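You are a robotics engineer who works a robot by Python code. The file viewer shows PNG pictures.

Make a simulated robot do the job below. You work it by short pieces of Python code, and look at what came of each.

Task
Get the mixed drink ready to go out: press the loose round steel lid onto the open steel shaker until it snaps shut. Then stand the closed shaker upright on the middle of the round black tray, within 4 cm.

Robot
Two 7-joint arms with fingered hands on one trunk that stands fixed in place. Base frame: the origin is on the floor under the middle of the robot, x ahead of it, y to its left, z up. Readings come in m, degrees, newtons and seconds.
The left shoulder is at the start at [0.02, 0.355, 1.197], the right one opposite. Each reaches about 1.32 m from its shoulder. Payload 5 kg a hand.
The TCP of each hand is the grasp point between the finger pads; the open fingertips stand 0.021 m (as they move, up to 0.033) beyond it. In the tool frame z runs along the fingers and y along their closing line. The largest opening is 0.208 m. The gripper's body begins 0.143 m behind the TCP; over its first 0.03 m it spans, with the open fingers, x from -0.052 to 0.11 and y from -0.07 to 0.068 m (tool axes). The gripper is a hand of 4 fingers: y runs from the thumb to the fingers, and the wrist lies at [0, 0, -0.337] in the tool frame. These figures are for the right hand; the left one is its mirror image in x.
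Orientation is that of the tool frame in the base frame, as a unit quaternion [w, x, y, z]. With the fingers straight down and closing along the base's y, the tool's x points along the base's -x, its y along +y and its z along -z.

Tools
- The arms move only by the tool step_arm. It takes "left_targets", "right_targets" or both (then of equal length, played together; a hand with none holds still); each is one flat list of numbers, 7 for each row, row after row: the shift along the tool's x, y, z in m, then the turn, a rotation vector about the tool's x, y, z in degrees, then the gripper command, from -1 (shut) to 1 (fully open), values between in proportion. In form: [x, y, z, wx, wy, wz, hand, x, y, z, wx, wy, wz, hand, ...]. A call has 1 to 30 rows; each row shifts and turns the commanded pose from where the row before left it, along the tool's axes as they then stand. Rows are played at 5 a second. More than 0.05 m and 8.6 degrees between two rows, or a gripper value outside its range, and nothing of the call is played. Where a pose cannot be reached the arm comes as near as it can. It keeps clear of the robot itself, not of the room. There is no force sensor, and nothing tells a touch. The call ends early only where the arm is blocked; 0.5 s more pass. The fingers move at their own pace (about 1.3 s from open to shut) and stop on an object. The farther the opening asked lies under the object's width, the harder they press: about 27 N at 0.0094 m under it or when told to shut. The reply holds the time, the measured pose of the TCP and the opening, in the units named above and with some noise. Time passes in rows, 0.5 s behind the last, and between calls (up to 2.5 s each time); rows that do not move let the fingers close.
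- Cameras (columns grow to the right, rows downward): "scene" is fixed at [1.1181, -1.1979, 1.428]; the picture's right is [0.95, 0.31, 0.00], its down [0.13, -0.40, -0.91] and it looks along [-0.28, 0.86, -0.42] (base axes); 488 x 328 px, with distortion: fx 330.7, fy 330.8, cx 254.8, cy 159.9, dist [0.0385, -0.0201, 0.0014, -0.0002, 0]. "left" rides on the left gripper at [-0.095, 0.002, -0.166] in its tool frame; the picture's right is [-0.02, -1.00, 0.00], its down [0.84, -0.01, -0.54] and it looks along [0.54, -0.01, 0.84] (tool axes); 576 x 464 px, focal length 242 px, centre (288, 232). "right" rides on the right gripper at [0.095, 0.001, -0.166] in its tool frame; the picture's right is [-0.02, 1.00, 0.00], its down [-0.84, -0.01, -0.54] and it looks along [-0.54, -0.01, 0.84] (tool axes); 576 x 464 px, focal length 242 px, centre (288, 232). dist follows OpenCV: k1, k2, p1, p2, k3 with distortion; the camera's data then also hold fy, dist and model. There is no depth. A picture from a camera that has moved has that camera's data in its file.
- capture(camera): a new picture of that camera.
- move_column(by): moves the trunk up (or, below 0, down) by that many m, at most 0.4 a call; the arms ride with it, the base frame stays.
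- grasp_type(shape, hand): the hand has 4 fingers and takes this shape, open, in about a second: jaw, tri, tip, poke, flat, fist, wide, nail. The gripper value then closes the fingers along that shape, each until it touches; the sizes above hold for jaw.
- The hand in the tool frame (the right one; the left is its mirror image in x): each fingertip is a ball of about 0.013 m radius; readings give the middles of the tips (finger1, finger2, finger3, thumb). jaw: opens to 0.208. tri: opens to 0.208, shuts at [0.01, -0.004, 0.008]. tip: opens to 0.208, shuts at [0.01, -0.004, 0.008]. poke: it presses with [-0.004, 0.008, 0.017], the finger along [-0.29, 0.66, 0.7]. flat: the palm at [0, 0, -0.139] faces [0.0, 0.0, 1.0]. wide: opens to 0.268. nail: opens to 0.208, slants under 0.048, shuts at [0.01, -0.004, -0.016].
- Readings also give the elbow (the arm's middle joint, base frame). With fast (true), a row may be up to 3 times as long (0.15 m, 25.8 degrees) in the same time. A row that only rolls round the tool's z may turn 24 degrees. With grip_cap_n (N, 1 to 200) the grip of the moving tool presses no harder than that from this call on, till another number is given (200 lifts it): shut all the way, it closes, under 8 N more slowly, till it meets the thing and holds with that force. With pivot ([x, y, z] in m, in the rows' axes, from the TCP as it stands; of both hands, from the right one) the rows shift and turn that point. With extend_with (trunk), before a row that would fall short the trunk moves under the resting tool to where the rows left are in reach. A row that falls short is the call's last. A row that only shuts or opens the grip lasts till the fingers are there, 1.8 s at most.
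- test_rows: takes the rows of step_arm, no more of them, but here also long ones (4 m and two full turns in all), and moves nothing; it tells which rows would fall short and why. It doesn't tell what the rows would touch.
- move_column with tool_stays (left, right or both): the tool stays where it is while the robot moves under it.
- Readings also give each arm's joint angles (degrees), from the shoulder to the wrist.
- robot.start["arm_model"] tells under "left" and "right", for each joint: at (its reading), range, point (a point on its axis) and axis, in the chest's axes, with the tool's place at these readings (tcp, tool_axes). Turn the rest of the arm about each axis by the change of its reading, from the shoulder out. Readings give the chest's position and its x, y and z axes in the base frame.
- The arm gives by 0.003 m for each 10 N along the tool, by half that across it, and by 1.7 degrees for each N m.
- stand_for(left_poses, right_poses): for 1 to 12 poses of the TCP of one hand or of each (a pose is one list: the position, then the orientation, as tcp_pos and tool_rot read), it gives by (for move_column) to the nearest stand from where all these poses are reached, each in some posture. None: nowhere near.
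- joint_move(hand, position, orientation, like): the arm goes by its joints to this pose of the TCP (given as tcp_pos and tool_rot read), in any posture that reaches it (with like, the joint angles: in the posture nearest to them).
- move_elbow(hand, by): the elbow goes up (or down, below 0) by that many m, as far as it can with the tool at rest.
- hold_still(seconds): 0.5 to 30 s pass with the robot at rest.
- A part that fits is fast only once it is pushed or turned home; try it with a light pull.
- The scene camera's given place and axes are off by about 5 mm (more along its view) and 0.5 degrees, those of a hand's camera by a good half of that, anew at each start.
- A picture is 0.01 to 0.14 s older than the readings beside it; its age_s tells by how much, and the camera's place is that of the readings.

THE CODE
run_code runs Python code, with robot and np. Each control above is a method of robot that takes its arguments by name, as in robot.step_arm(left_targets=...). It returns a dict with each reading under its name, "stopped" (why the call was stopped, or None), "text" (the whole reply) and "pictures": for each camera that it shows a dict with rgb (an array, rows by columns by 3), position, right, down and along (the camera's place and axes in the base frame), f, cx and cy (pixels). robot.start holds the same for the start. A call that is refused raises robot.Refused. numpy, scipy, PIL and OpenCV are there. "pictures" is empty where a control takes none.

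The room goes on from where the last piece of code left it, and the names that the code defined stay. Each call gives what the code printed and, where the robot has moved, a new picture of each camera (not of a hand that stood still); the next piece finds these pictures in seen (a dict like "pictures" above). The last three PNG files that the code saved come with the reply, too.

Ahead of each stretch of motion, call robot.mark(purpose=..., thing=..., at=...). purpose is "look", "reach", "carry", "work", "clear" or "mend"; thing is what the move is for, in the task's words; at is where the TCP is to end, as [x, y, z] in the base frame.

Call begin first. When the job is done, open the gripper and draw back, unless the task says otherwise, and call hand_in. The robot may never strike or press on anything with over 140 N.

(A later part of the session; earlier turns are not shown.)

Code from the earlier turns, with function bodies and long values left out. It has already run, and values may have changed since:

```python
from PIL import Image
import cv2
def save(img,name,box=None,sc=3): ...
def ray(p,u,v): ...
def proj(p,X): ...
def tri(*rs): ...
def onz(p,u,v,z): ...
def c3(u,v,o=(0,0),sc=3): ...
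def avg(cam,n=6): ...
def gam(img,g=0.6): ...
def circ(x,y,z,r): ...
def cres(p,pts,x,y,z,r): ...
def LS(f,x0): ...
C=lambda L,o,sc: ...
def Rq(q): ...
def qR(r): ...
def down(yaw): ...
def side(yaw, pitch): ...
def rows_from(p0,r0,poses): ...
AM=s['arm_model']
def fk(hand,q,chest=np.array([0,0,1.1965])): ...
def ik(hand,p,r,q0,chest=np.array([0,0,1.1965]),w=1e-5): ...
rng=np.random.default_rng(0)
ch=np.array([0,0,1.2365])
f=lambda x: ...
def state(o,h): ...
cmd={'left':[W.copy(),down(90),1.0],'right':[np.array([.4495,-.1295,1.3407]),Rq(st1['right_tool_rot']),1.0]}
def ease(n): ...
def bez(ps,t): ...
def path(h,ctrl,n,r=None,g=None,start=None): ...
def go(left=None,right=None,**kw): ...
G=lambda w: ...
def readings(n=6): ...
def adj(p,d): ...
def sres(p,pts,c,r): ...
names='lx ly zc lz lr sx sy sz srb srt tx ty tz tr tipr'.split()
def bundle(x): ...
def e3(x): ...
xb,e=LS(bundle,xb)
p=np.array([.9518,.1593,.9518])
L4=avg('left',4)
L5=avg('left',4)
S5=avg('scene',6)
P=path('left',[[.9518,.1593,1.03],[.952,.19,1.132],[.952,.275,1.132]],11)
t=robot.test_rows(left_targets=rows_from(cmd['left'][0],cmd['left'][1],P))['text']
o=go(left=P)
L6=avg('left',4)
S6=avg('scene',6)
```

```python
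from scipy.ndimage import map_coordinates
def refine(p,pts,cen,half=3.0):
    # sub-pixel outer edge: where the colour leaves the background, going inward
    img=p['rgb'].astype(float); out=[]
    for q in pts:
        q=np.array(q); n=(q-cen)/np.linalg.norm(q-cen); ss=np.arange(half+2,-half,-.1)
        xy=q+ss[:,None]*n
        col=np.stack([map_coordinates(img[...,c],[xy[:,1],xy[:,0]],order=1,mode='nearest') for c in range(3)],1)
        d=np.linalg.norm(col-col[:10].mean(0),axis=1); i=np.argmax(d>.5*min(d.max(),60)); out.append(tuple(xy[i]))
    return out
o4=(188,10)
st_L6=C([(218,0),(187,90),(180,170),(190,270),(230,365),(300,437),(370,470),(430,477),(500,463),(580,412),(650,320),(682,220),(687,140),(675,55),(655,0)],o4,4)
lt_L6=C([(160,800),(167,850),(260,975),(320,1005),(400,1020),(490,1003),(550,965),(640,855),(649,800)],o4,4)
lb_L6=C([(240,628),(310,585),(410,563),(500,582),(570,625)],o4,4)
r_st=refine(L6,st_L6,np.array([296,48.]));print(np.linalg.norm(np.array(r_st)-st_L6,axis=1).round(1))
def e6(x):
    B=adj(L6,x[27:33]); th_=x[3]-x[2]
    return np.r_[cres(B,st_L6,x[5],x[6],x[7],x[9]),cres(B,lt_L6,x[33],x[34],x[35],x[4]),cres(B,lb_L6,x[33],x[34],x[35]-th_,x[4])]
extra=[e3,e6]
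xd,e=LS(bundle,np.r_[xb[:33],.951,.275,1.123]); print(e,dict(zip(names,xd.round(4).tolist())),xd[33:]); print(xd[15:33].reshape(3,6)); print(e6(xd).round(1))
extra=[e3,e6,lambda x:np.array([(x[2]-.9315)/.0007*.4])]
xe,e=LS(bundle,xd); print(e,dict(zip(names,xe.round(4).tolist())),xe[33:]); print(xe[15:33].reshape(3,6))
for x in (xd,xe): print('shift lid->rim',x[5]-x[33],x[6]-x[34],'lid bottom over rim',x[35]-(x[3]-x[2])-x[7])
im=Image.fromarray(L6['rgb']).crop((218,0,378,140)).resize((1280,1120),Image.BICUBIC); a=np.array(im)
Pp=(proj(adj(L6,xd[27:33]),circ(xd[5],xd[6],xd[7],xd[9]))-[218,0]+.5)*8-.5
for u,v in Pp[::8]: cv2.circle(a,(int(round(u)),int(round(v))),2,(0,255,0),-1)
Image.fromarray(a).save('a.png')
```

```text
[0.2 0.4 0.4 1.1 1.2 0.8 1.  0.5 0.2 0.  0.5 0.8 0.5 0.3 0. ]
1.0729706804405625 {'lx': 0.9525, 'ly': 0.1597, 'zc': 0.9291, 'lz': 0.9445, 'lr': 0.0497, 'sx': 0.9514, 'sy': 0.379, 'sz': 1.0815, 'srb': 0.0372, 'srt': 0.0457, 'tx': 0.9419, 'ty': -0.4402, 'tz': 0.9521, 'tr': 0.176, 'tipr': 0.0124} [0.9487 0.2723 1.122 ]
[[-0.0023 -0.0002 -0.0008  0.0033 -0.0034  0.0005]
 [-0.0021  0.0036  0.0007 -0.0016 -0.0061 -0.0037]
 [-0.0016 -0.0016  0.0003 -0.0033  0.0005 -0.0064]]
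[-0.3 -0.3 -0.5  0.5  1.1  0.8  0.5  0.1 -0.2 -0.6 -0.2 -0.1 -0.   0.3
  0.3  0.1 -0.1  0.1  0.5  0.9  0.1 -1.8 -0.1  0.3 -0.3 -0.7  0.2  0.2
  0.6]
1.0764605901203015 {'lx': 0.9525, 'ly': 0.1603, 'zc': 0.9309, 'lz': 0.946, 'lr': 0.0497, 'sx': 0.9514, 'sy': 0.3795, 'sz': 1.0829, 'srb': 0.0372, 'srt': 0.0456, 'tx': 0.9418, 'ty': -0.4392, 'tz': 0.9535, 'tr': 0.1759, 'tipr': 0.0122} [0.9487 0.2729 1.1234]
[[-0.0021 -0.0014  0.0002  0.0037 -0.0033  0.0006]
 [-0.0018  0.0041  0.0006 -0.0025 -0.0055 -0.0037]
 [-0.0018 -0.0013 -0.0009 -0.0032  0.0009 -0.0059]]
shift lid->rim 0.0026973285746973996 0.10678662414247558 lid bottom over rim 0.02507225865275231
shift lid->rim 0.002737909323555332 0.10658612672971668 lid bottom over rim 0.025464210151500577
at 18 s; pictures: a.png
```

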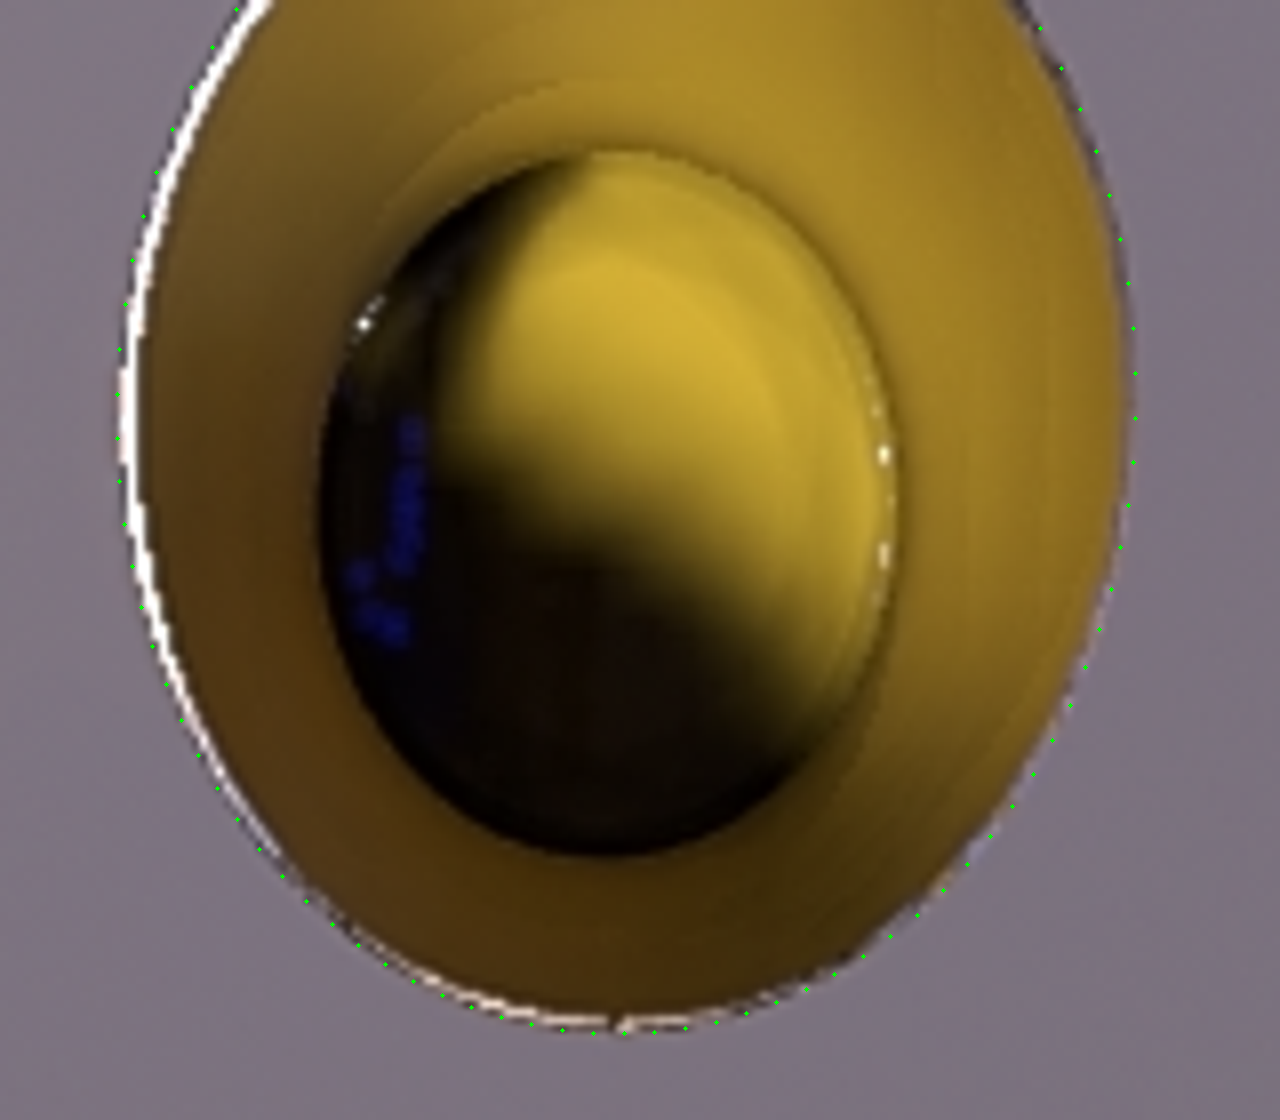

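```python
hov=np.array([.9545,.3815,1.119])
o=go(left=path('left',[[.954,.375,1.132],hov],6))
L7=avg('left',4); st7=o; save(gam(L7['rgb'],.8),'a.png',(208,90,368,280),6)
SH=np.array([.9525,.380,1.015])
rg_=side(38,10); zt=rg_.apply([0,0,1])
pre=SH-zt*.14
Pr=path('right',[[.62,.10,1.16],pre-zt*.08,pre],25,r=rg_)
rows=np.array(rows_from(cmd['right'][0],cmd['right'][1],Pr)).reshape(-1,7)
print(np.linalg.norm(rows[:,:3],axis=1).max(),np.linalg.norm(rows[:,3:6],axis=1).max())
print(robot.test_rows(right_targets=rows.ravel().tolist())['text'])
q=np.array(o['right_joint angles'])
for pp,rr_,g in Pr[::3]:
    q,e=ik('right',pp,rr_,q,ch); F=fk('right',q,ch)[2]; print(pp.round(2),rr_.apply([0,0,1]).round(2),q.round(0),round(e,4),'elbow',F[3].round(2),'wrist',F[5].round(2))
```

```text
left at [0.9525 0.3805 1.1196] err mm [-2.  -1.   0.6] rot err [0.   0.16 0.  ] open 0.0764 
 tips [[-0.029, 0.0516, 0.0084], [0.0292, 0.0508, 0.0084], [0.0287, -0.0494, 0.007], [-0.0302, -0.0486, 0.0079]] 
 q [108.8, 16.7, -110.2, 33.6, -68.1, 97.2, 15.0]
stopped None t 19.9 chest [-0.0004, -0.001, 1.2357]
0.03833992418277406 7.830194876274662
every row is in reach
right fingertips at the last pose, as now bent (base frame): [[0.926, 0.212, 1.066], [0.918, 0.206, 1.009], [0.776, 0.389, 1.009], [0.782, 0.395, 1.066]]
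[ 0.46 -0.11  1.33] [-0.01  0.04 -1.  ] [135.  29. -92. 105. -45.  97. 164.] 0.0 elbow [ 0.35 -0.57  1.56] wrist [ 0.47 -0.13  1.67]
[ 0.51 -0.05  1.28] [-0.05  0.2  -0.98] [131.  28. -96. 102. -46.  86. 171.] 0.0 elbow [ 0.37 -0.56  1.54] wrist [ 0.53 -0.12  1.61]
[0.57 0.02 1.23] [-0.06  0.4  -0.91] [ 137.   24. -114.  101.  -34.   62.  171.] 0.0 elbow [ 0.36 -0.53  1.58] wrist [ 0.59 -0.12  1.53]
[0.63 0.09 1.17] [ 0.01  0.61 -0.79] [ 136.   18. -126.  100.  -19.   40.  171.] 0.0 elbow [ 0.38 -0.49  1.58] wrist [ 0.63 -0.11  1.44]
[0.7  0.16 1.12] [ 0.15  0.76 -0.63] [ 129.   15. -129.  100.   -5.   18.  171.] 0.0 elbow [ 0.42 -0.46  1.53] wrist [ 0.65 -0.1   1.33]
[0.75 0.22 1.08] [ 0.33  0.83 -0.46] [ 117.   14. -124.  100.    5.   -3.  171.] 0.0 elbow [ 0.48 -0.45  1.45] wrist [ 0.64 -0.06  1.24]
[0.8  0.26 1.06] [ 0.53  0.79 -0.31] [ 101.   14. -112.   99.    8.  -23.  171.] 0.0 elbow [ 0.52 -0.44  1.32] wrist [ 0.62 -0.01  1.16]
[0.83 0.28 1.04] [ 0.68  0.7  -0.22] [ 86.  11. -99.  96.   4. -39. 171.] 0.0 elbow [ 0.53 -0.41  1.2 ] wrist [0.6  0.05 1.12]
[0.84 0.3  1.04] [ 0.78  0.61 -0.17] [ 75.   7. -89.  93.  -1. -49. 171.] 0.0 elbow [ 0.51 -0.38  1.11] wrist [0.58 0.09 1.1 ]
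at 20 s; pictures: scene, left, a.png
```

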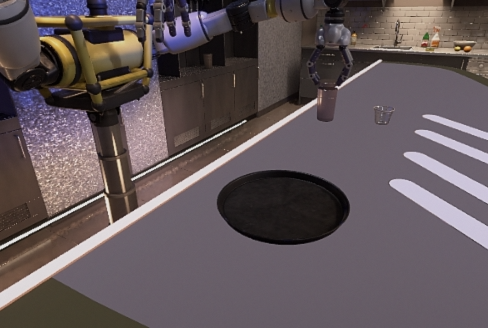

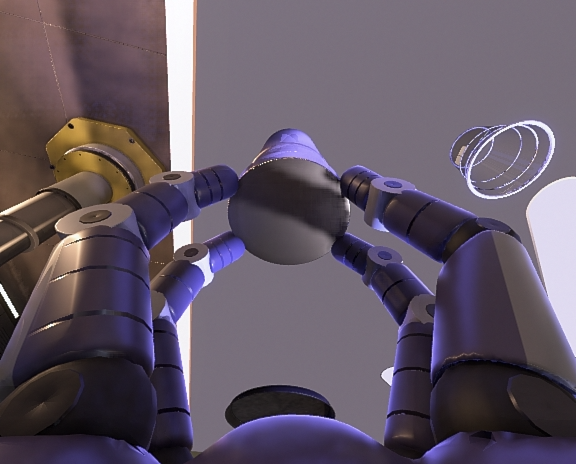

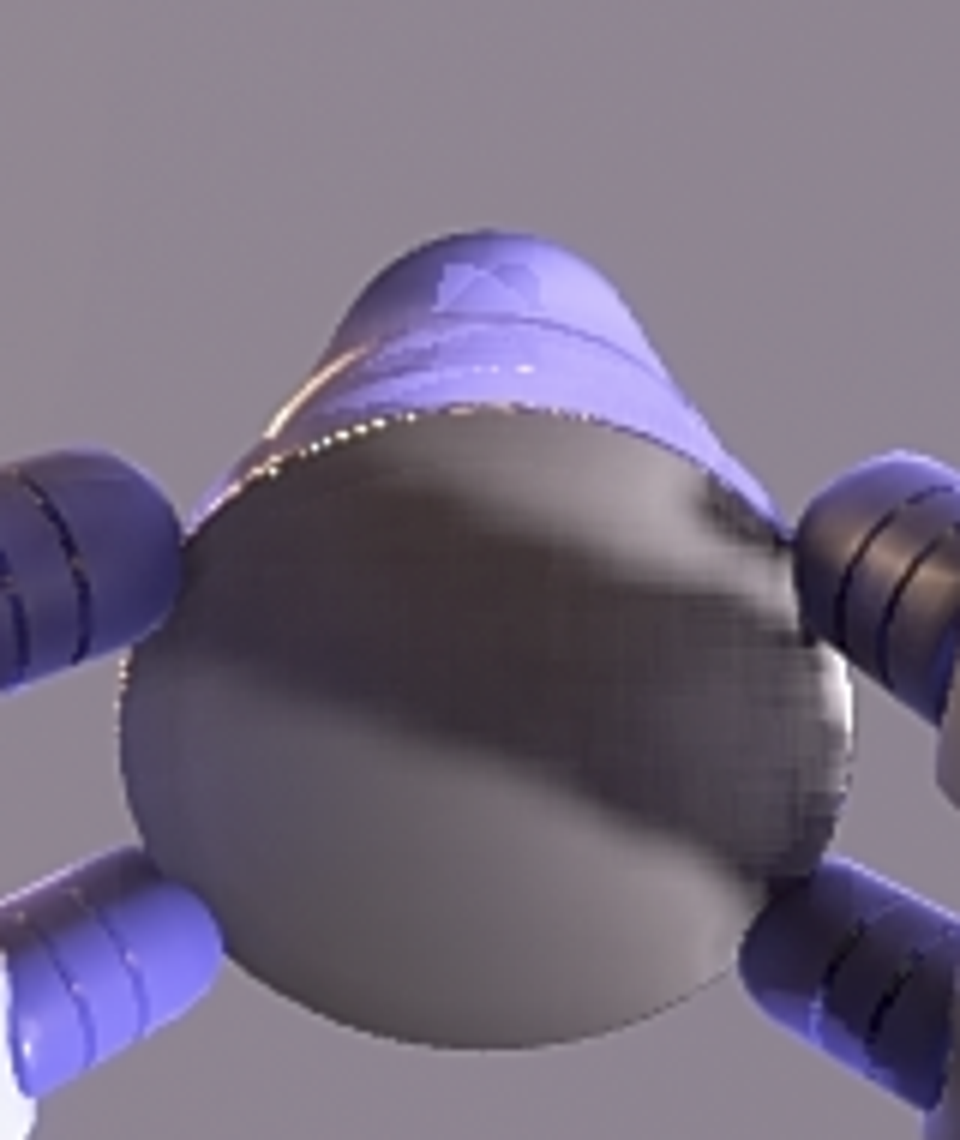

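```python
TR=np.array([.942,-.439,1.02])
rgR=np.array(AM['right']['range'])
for nm,pp,rr_ in (('pre',pre,rg_),('grasp',SH,rg_),('mid',np.array([.93,0,1.08]),side(18,10)),('tray',TR,side(-5,10)),('tray15',TR,side(15,10))):
    sol=[]
    for i in range(40):
        q0=np.array([75,7,-89,80,0,-45,150])+rng.normal(0,30,7) if i%2 else rng.uniform(rgR[:,0],rgR[:,1])
        q,e=ik('right',pp,rr_,q0,ch)
        if e<1e-3: sol.append(q)
    sol.sort(key=lambda q:(np.sign(q[5]),q[2])); print(nm)
    for q in sol[::max(1,len(sol)//7)]: print('  ',q.round(0),fk('right',q,ch)[2][3].round(2))
P2=Pr+[(SH,rg_,0),(SH+[0,0,.06],rg_,0),(np.array([.93,0,1.08]),side(18,10),0),(TR+[0,0,.06],side(-5,10),0),(TR,side(-5,10),0)]
P2=Pr[3::4]+[Pr[-1]]+P2[25:]
print(robot.test_rows(right_targets=rows_from(cmd['right'][0],cmd['right'][1],P2))['text'])
```

```text
pre
   [  93.    4. -110.   93.   -1.  -49. -163.] [ 0.53 -0.35  1.25]
   [ 75.   7. -89.  93.  -1. -49. 171.] [ 0.51 -0.38  1.11]
   [ 73.   6. -86.  93.  -1. -49. 168.] [ 0.51 -0.38  1.09]
   [ 66.   6. -79.  93.  -1. -49. 159.] [ 0.49 -0.37  1.04]
   [ 60.   4. -71.  93.  -1. -48. 149.] [ 0.47 -0.35  0.99]
   [ 55.   2. -66.  93.  -1. -48. 142.] [ 0.45 -0.34  0.96]
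   [ 28. -22. -32.  93.  -1. -48.  89.] [ 0.27 -0.15  0.84]
grasp
   [ 106.  -21. -141.   64.   -0.  -34. -122.] [ 0.48 -0.15  1.34]
   [ 75.  -7. -88.  64.  -2. -34. 171.] [ 0.51 -0.26  1.11]
   [ 74.  -7. -86.  64.  -2. -34. 168.] [ 0.5  -0.26  1.1 ]
   [ 72.  -7. -83.  64.  -2. -33. 164.] [ 0.5  -0.25  1.08]
   [ 68.  -8. -77.  64.  -2. -33. 157.] [ 0.49 -0.25  1.06]
   [ 66.  -8. -74.  64.  -2. -33. 153.] [ 0.48 -0.25  1.04]
   [ 62. -10. -67.  64.  -2. -33. 144.] [ 0.46 -0.23  1.01]
   [ 58. -12. -61.  64.  -1. -33. 135.] [ 0.45 -0.22  0.99]
   [ 46. -22. -38.  64.  -1. -33. 105.] [ 0.37 -0.15  0.93]
mid
   [ 124.    4. -146.  105.    6.  -57. -122.] [ 0.46 -0.37  1.5 ]
   [  92.   26. -104.  105.    3.  -60. -171.] [ 0.49 -0.55  1.24]
   [ 76.  27. -84. 105.   1. -61. 171.] [ 0.48 -0.55  1.12]
   [ 76.  27. -84. 105.   1. -61. 171.] [ 0.48 -0.55  1.12]
   [ 67.  26. -74. 105.  -0. -61. 162.] [ 0.46 -0.54  1.06]
   [ 63.  24. -69. 105.  -1. -61. 157.] [ 0.45 -0.53  1.03]
   [ 56.  21. -60. 105.  -2. -60. 147.] [ 0.43 -0.51  0.98]
   [ 32.  -5. -26. 105.  -5. -58. 104.] [ 0.32 -0.3   0.83]
   [ 26. -22. -12. 105.  -6. -56.  80.] [ 0.26 -0.16  0.83]
tray
   [ 115.   45. -143.  111.   -5.  -61. -141.] [ 0.38 -0.7   1.37]
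   [ 56.  56. -66. 111.  -6. -58. 171.] [ 0.29 -0.76  1.07]
   [ 56.  56. -66. 111.  -6. -58. 171.] [ 0.29 -0.76  1.07]
   [ 56.  56. -66. 111.  -6. -58. 171.] [ 0.29 -0.76  1.07]
   [ 56.  56. -66. 111.  -6. -58. 171.] [ 0.29 -0.76  1.07]
   [ 40.  49. -44. 111.  -5. -56. 155.] [ 0.27 -0.72  0.98]
   [ 29.  37. -25. 111.  -4. -55. 137.] [ 0.25 -0.65  0.89]
   [ -57.  146.   23.  111.   -4.  -62. -127.] [ 0.4  -0.63  1.44]
tray15
   [  80.   66.  -95.  107.  -12.  -27. -171.] [ 0.26 -0.8   1.19]
   [ 62.  65. -73. 107.  -1. -26. 171.] [ 0.24 -0.8   1.13]
   [ 62.  65. -73. 107.  -1. -26. 171.] [ 0.24 -0.8   1.13]
   [ 58.  65. -69. 107.   1. -26. 167.] [ 0.24 -0.8   1.12]
   [ 28.  48. -24. 107.  29. -33. 117.] [ 0.22 -0.72  0.94]
   [ -52.  146.    8.  107.  -37.  -50. -101.] [ 0.38 -0.64  1.47]
   [ 117.   54. -146.  107.  148.   36.   50.] [ 0.31 -0.76  1.35]
   [  22.   23.    1.  107. -143.   48.  -98.] [ 0.23 -0.56  0.82]
every row is in reach
right fingertips at the last pose, as now bent (base frame): [[0.944, -0.557, 1.046], [0.934, -0.556, 0.989], [0.955, -0.325, 0.989], [0.964, -0.324, 1.046]]
at 20 s; pictures: scene
```

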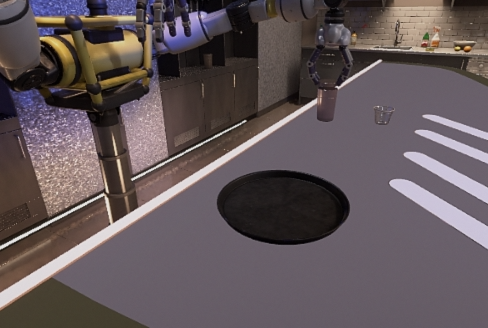

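```python
Pr=path('right',[[.62,.10,1.16],pre-zt*.08,pre],25,r=rg_,g=G(.15))
robot.mark(purpose='reach',thing='steel shaker',at=[float(v) for v in pre])
o=go(right=Pr)
print(o['left_tcp_pos'],o['right_elbow'])
R8=avg('right',5); st8=o; save(gam(R8['rgb'],.8),'a.png',(198,40,378,200),7)
```

```text
right at [0.8448 0.2954 1.0376] err mm [ 0.9  0.3 -1.7] rot err [-0.39  0.25  0.3 ] open 0.1483 
 tips [[0.0286, 0.089, 0.0076], [-0.0291, 0.0881, 0.0078], [-0.0288, -0.088, 0.0084], [0.0279, -0.0885, 0.0082]] 
 q [60.7, 4.1, -72.2, 92.5, -0.6, -48.3, 149.2]
stopped None t 25.4 chest [0.0004, 0.0002, 1.2369]
[0.9523, 0.3806, 1.1199] [0.4696, -0.3561, 0.9949]
at 25 s; pictures: scene, right, a.png
```

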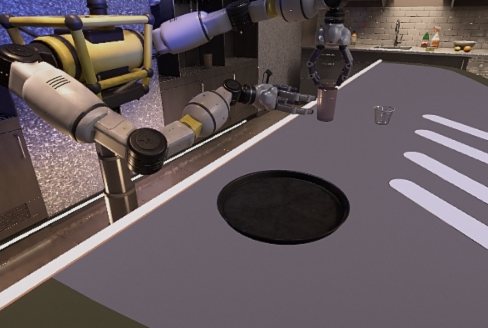

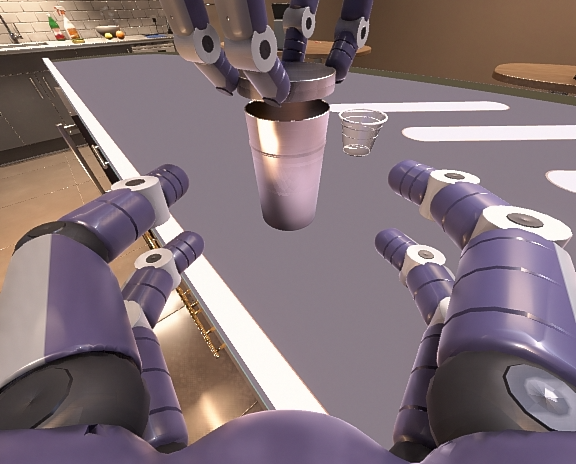

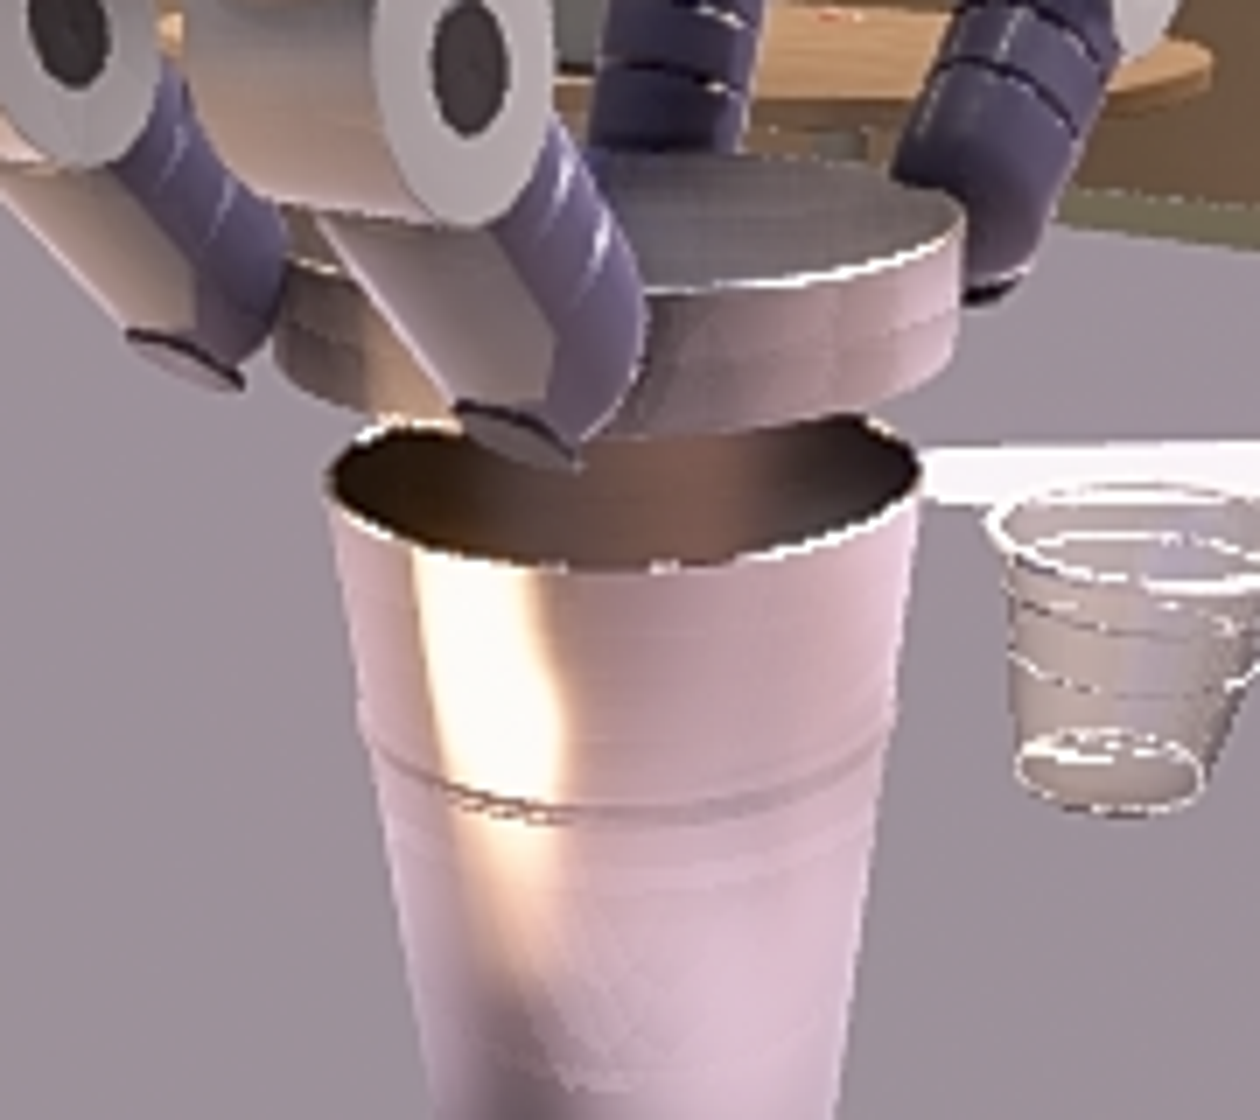

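```python
o7=(198,40); o6=(208,90)
st_R8=C([(323,482),(345,515),(420,550),(520,568),(630,572),(740,563),(840,535),(905,500),(927,468),(900,432),(350,440)],o7,7)
lt_R8=C([(340,278),(660,292),(760,285),(870,265),(940,237),(966,208),(900,177),(800,157),(680,150)],o7,7)
lb_R8=C([(272,350),(310,392),(400,420),(620,438),(720,434),(830,415),(910,388),(955,350)],o7,7)
lt_L7=C([(118,720),(135,820),(260,980),(370,1032),(480,1050),(600,1030),(710,975),(840,810),(853,720),(490,408),(340,435),(640,430)],o6,6)
sb_L7=C([(345,315),(400,260),(490,230),(580,255),(630,315)],o6,6)
def e8(x):
    B=adj(L7,x[27:33]); A=adj(R8,x[21:27]); th_=x[3]-x[2]
    return np.r_[cres(A,st_R8,x[5],x[6],x[7],x[9]),cres(A,lt_R8,x[36],x[37],x[38],x[4]),cres(A,lb_R8,x[36],x[37],x[38]-th_,x[4]),cres(B,lt_L7,x[36],x[37],x[38],x[4]),cres(B,sb_L7,x[5],x[6],x[2],x[8])*.6]
extra=[e3,e6,e8]
xf,e=LS(bundle,np.r_[xd,.951,.378,1.11]); print(e,dict(zip(names,xf.round(4).tolist())),xf[33:]); print(xf[15:33].reshape(3,6)); print(e8(xf).round(1))
x=xf; print('shift lid->rim',x[5]-x[36],x[6]-x[37],'lid bottom over rim',x[38]-(x[3]-x[2])-x[7])
# right view alone, with known radii, and lid tilt
A=adj(R8,xf[21:27])
a,e=LS(lambda y:cres(A,st_R8,y[0],y[1],y[2],x[9]),x[5:8]);print('rim',a,e)
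b,e=LS(lambda y:np.r_[cres(A,lt_R8,y[0],y[1],y[2],x[4]),cres(A,lb_R8,y[0],y[1],y[3],x[4])],np.r_[x[36:39],x[38]-.016]);print('lid',b,e)
u=np.array([-np.sin(np.radians(38)),np.cos(np.radians(38))]);print('lateral',(a[:2]-b[:2])@u,'depth',(a[:2]-b[:2])@[u[1],-u[0]])
```

```text
1.1300189676082788 {'lx': 0.9523, 'ly': 0.1602, 'zc': 0.9297, 'lz': 0.9452, 'lr': 0.0492, 'sx': 0.9512, 'sy': 0.3787, 'sz': 1.0797, 'srb': 0.038, 'srt': 0.0458, 'tx': 0.9415, 'ty': -0.4379, 'tz': 0.9535, 'tr': 0.1758, 'tipr': 0.0126} [0.9487 0.273  1.1229 0.9515 0.3802 1.1117]
[[-0.0012 -0.004   0.0029  0.0013 -0.0039  0.0014]
 [ 0.0042 -0.0001  0.0019 -0.0071 -0.0121 -0.002 ]
 [-0.0015 -0.0023  0.0011 -0.0055  0.     -0.0092]]
[-0.3 -0.3  0.2  0.4  0.5  0.6 -0.1 -0.4  0.1 -0.2  0.1  0.3 -0.1  0.
 -0.2 -0.7  0.  -0.4  0.1  0.1  0.6 -0.6 -0.5  0.   0.4  0.2  0.1  0.2
 -0.  -0.2 -0.2 -0.2  0.  -0.6 -1.1 -0.2 -0.  -0.9 -1.   0.5  0.3 -0.1
  0.3  0.7  0.4]
shift lid->rim -0.00033729293790052406 -0.0015109055575313057 lid bottom over rim 0.01647120717731365
rim [0.9518 0.3792 1.0793] 0.2796599562119444
lid [0.9509 0.3799 1.1119 1.0964] 0.3366873979545005
lateral -0.001084091527799788 depth 0.0002782563338748083
at 25 s; pictures: none, as the robot has not moved
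```

```python
robot.mark(purpose='carry',thing='round steel lid',at=[.953,.38,1.096])
o=go(left=path('left',[[.9547,.3807,1.108],[.9547,.3807,1.095]],5))
R9=avg('right',5); st9=o; save(gam(R9['rgb'],.8),'a.png',(198,40,378,200),7)
def lidfit(P,lt,lb):
    A=adj(P,xf[21:27]); return LS(lambda y:np.r_[cres(A,lt,y[0],y[1],y[2],xf[4]),cres(A,lb,y[0],y[1],y[3],xf[4])],[.951,.379,1.09,1.075])
```

```text
left at [0.9533 0.3817 1.0941] err mm [-1.4  1.  -0.9] rot err [0.16 0.16 0.  ] open 0.0761 
 tips [[-0.029, 0.0516, 0.0084], [0.0292, 0.0508, 0.0084], [0.0287, -0.0494, 0.007], [-0.0302, -0.0486, 0.0079]] 
 q [107.6, 17.8, -110.2, 36.2, -68.6, 95.3, 16.3]
stopped None t 26.9 chest [0.0005, 0.0003, 1.2369]
at 27 s; pictures: scene, left, a.png
```

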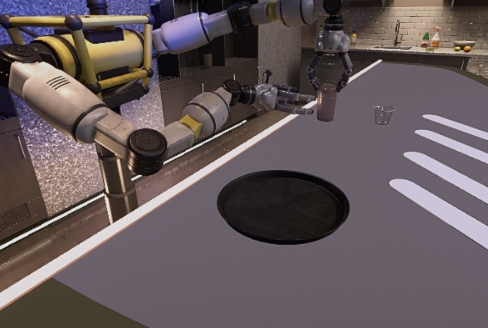

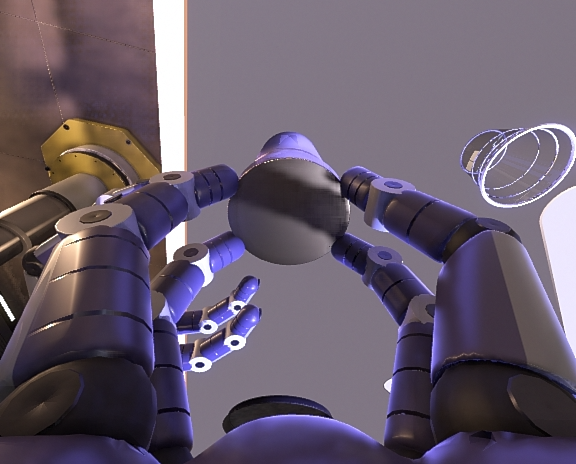

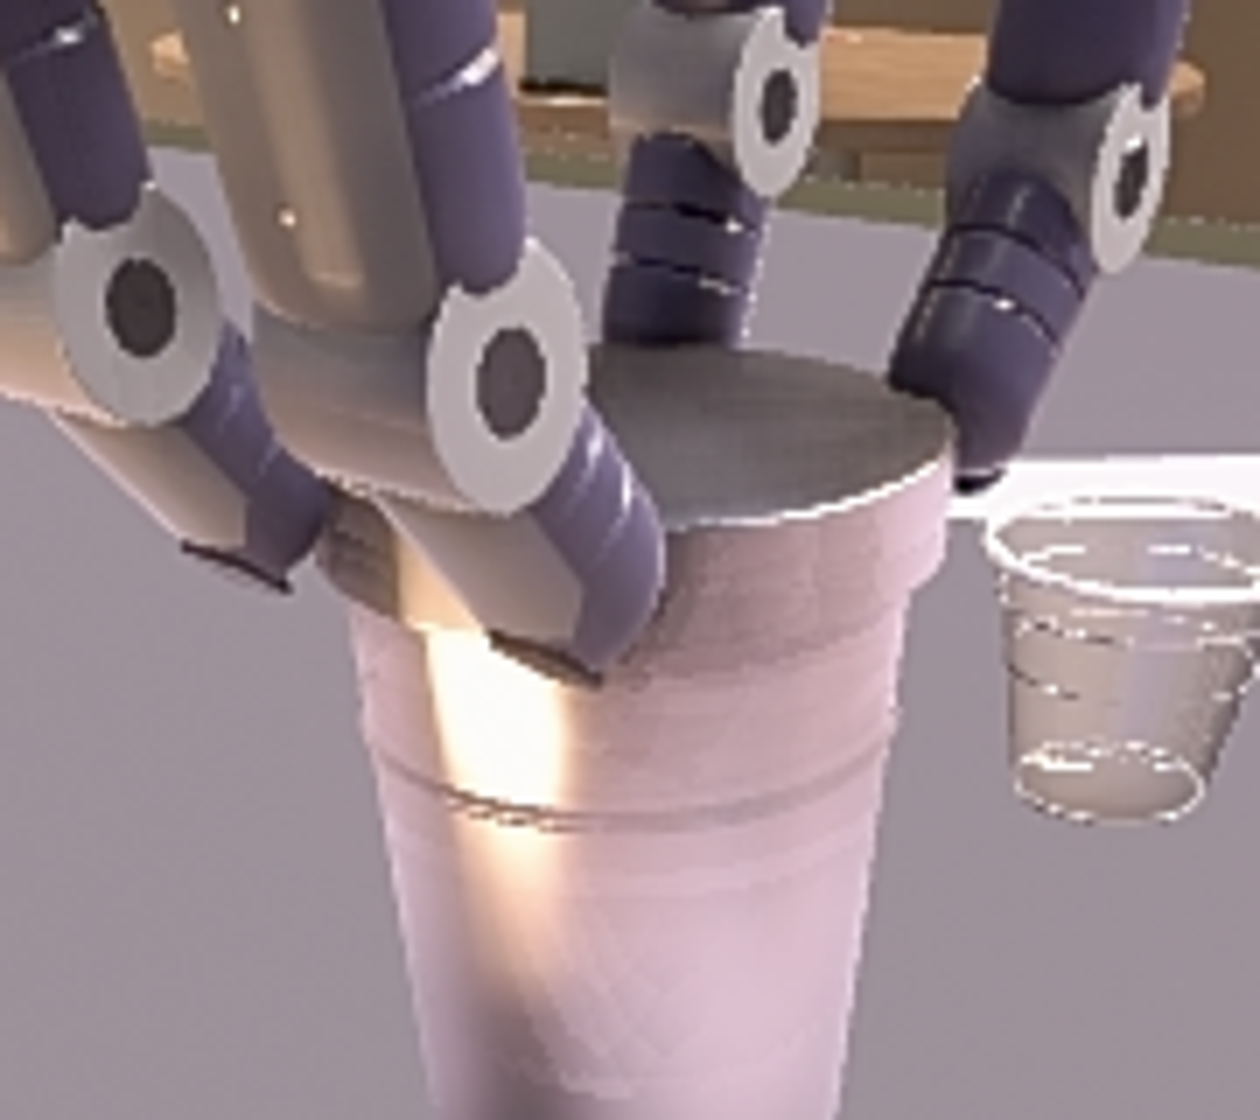

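```python
robot.mark(purpose='work',thing='round steel lid',at=[.953,.381,1.089])
o=go(left=path('left',[[.9547,.3807,1.085]],4))
R10=avg('right',5); st10=o; save(gam(R10['rgb'],.8),'a.png',(198,40,378,200),7)
L10=avg('left',4); save(L10['rgb'],'b.png',(168,110,408,310),5)
```

```text
left at [0.9543 0.38   1.0891] err mm [-0.4 -0.7  4.1] rot err [0.08 0.08 0.  ] open 0.0766 
 tips [[-0.029, 0.0516, 0.0084], [0.0292, 0.0508, 0.0084], [0.0287, -0.0494, 0.007], [-0.0302, -0.0486, 0.0079]] 
 q [107.3, 17.8, -110.1, 36.1, -68.7, 95.0, 16.3]
stopped None t 28.2 chest [-0.0001, 0.0002, 1.237]
at 28 s; pictures: scene, left, a.png, b.png
```

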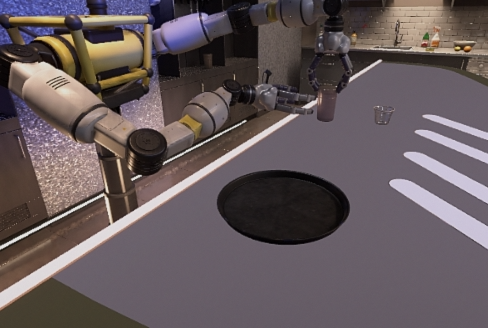

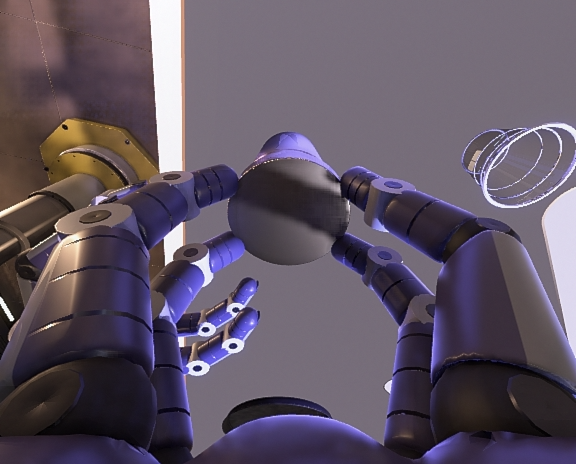

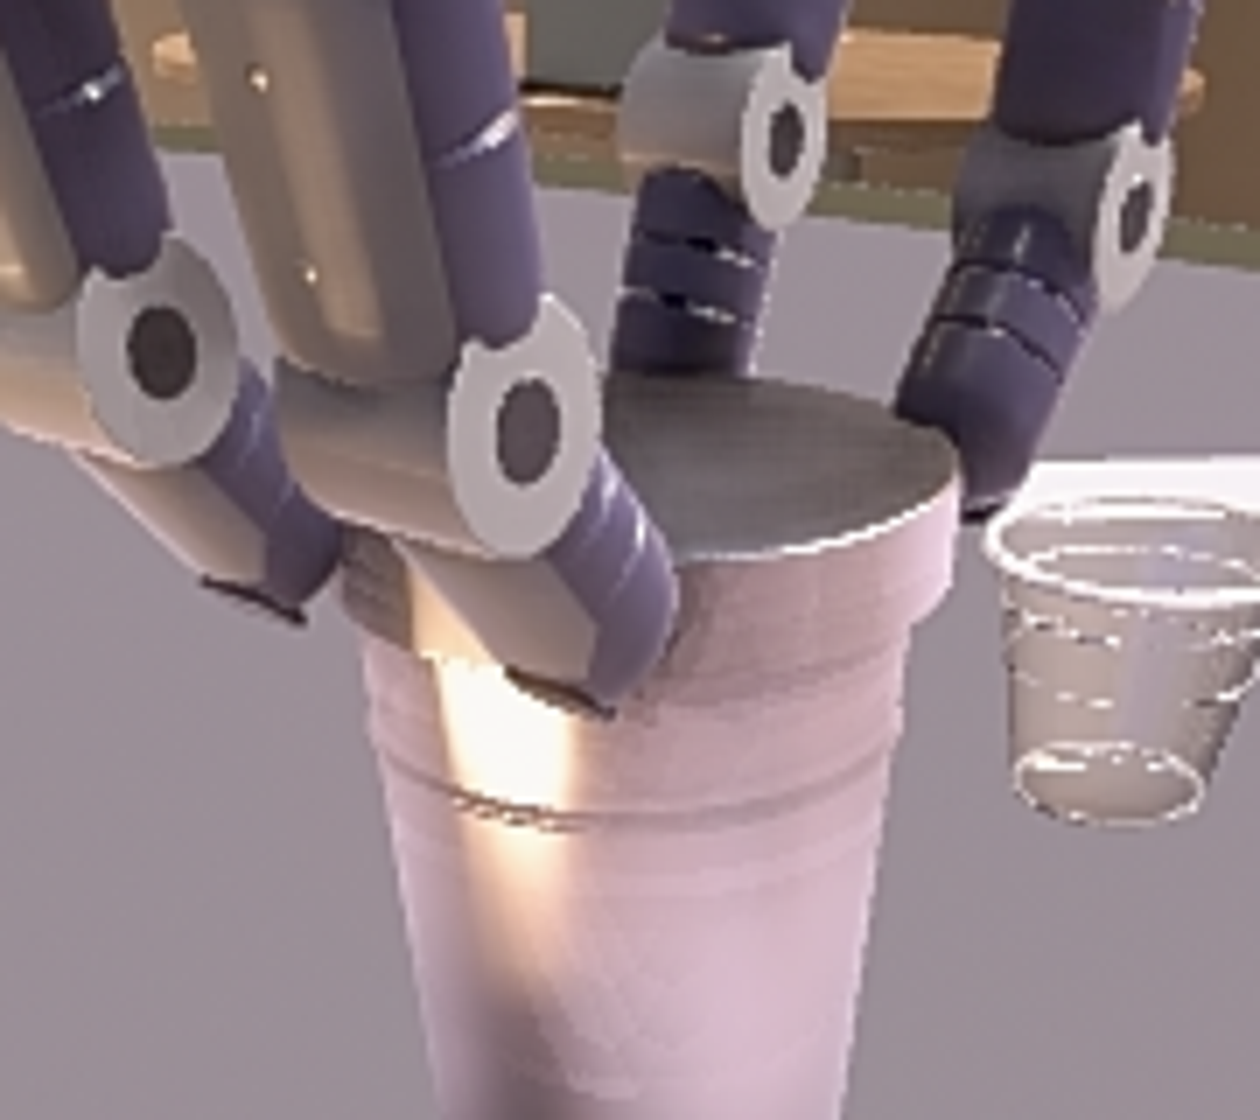

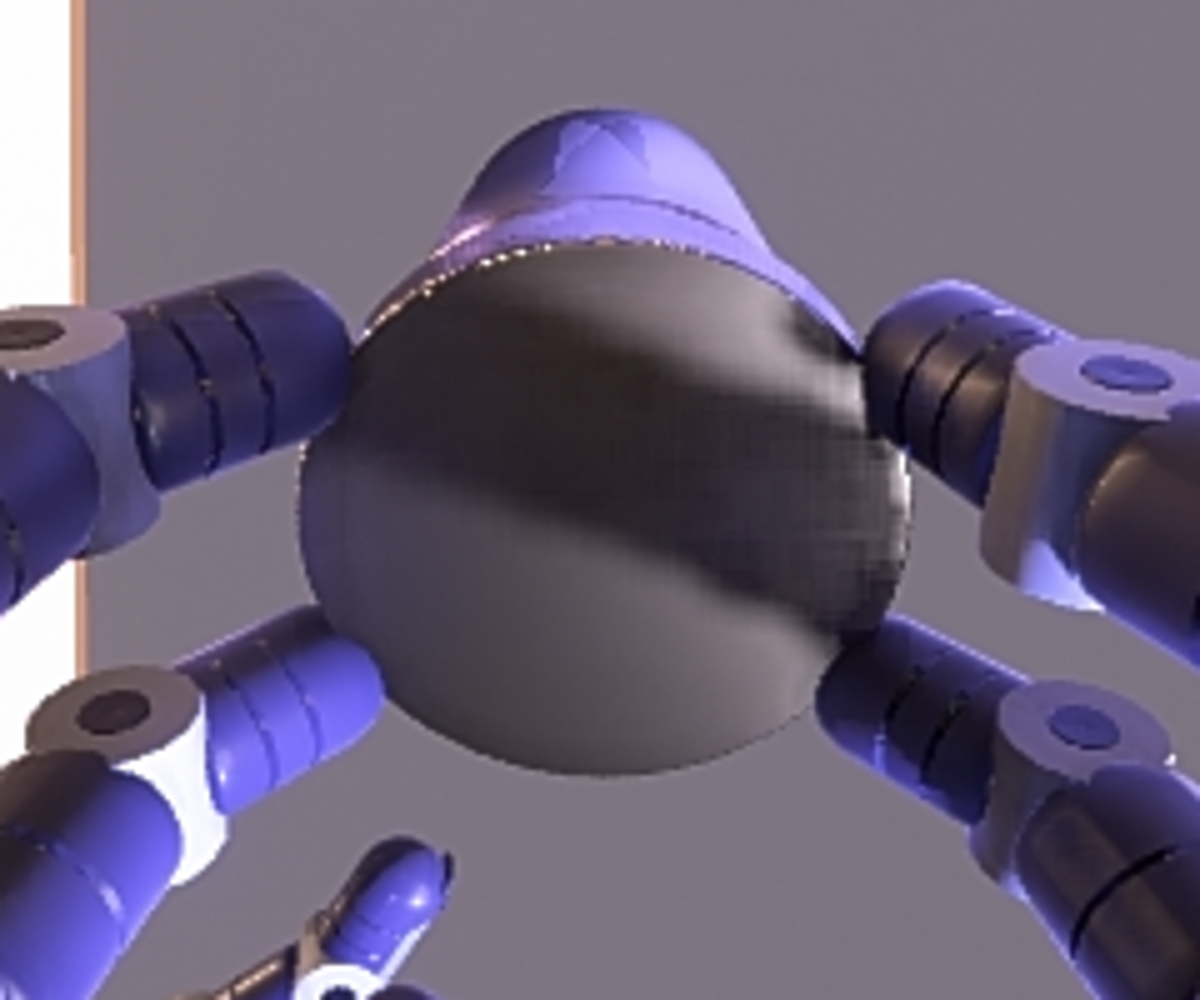

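```python
p=np.array([.9547,.3807,1.0765])
o=go(left=path('left',[p],3)+[(p,down(90),cmd['left'][2])])
R11=avg('right',5); st11=o; save(gam(R11['rgb'],.8),'a.png',(198,40,378,200),7)
L11=avg('left',4); save(L11['rgb'],'b.png',(168,110,408,310),5)
```

```text
left at [0.954  0.3803 1.0885] err mm [-0.7 -0.4 12. ] rot err [-0.   -0.32  0.  ] open 0.0767 
 tips [[-0.0281, 0.0504, 0.0072], [0.029, 0.0509, 0.0066], [0.0287, -0.0491, 0.0066], [-0.0302, -0.0486, 0.0079]] 
 q [107.2, 18.2, -110.0, 36.8, -68.8, 94.5, 16.6]
stopped None t 29.1 chest [-0.0013, -0.0005, 1.236]
at 29 s; pictures: scene, a.png, b.png
```

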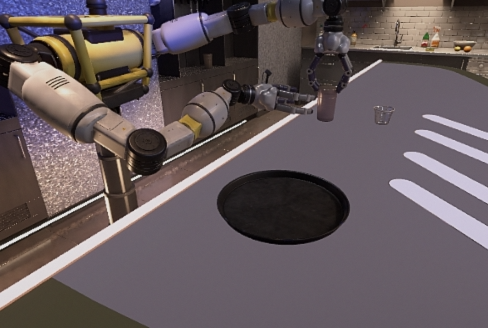

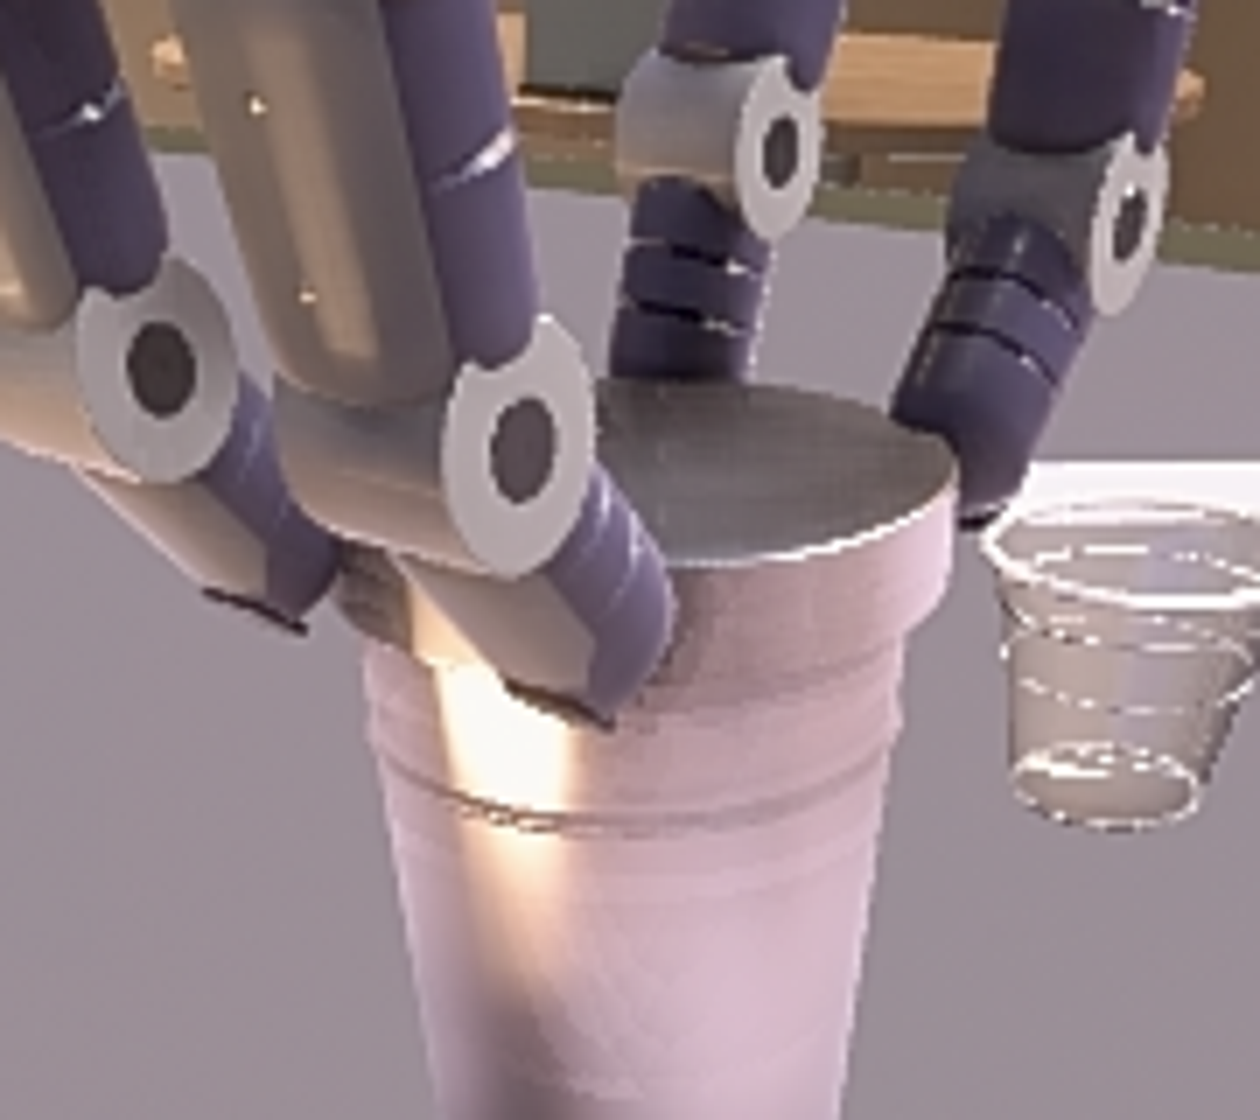

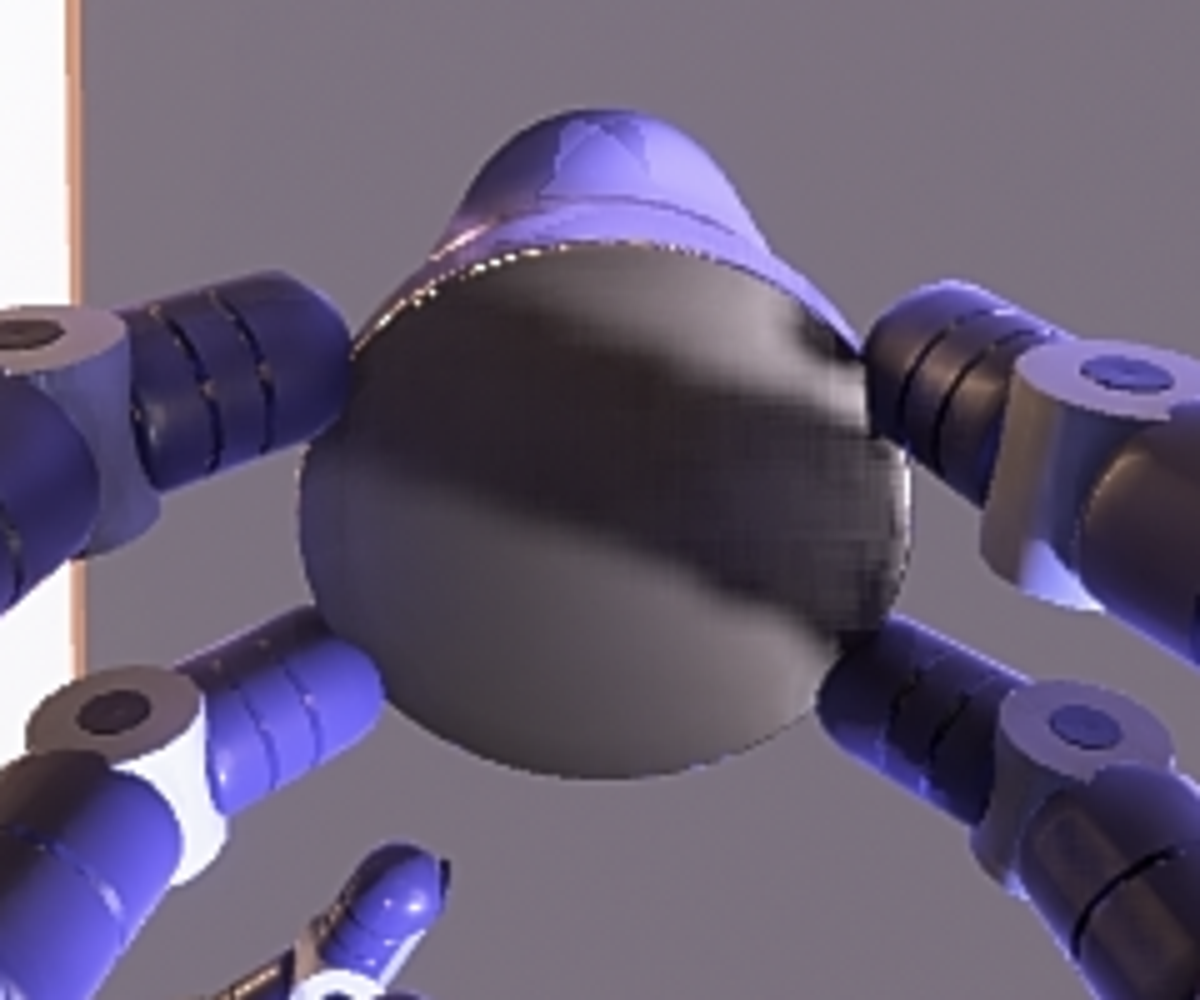

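```python
robot.mark(purpose='work',thing='round steel lid',at=[.954,.38,1.096])
o=go(left=path('left',[[.9547,.3807,1.0965]],4))
R12=avg('right',5); st12=o
both=np.hstack([R11['rgb'][60:245,228:348],R12['rgb'][60:245,228:348]]); save(gam(both,.8),'a.png',None,6)
L12=avg('left',4); save(L12['rgb'],'b.png',(168,110,408,310),5)
```

```text
left at [0.9529 0.3812 1.0937] err mm [-1.8  0.5 -2.8] rot err [-0.08 -0.08  0.  ] open 0.0766 
 tips [[-0.0281, 0.0504, 0.0072], [0.0293, 0.0511, 0.0076], [0.0283, -0.0489, 0.0084], [-0.0301, -0.0501, 0.0082]] 
 q [107.6, 18.1, -109.9, 36.5, -68.8, 95.3, 16.4]
stopped None t 30.3 chest [0.0002, 0.0006, 1.2367]
at 30 s; pictures: scene, left, a.png, b.png
```

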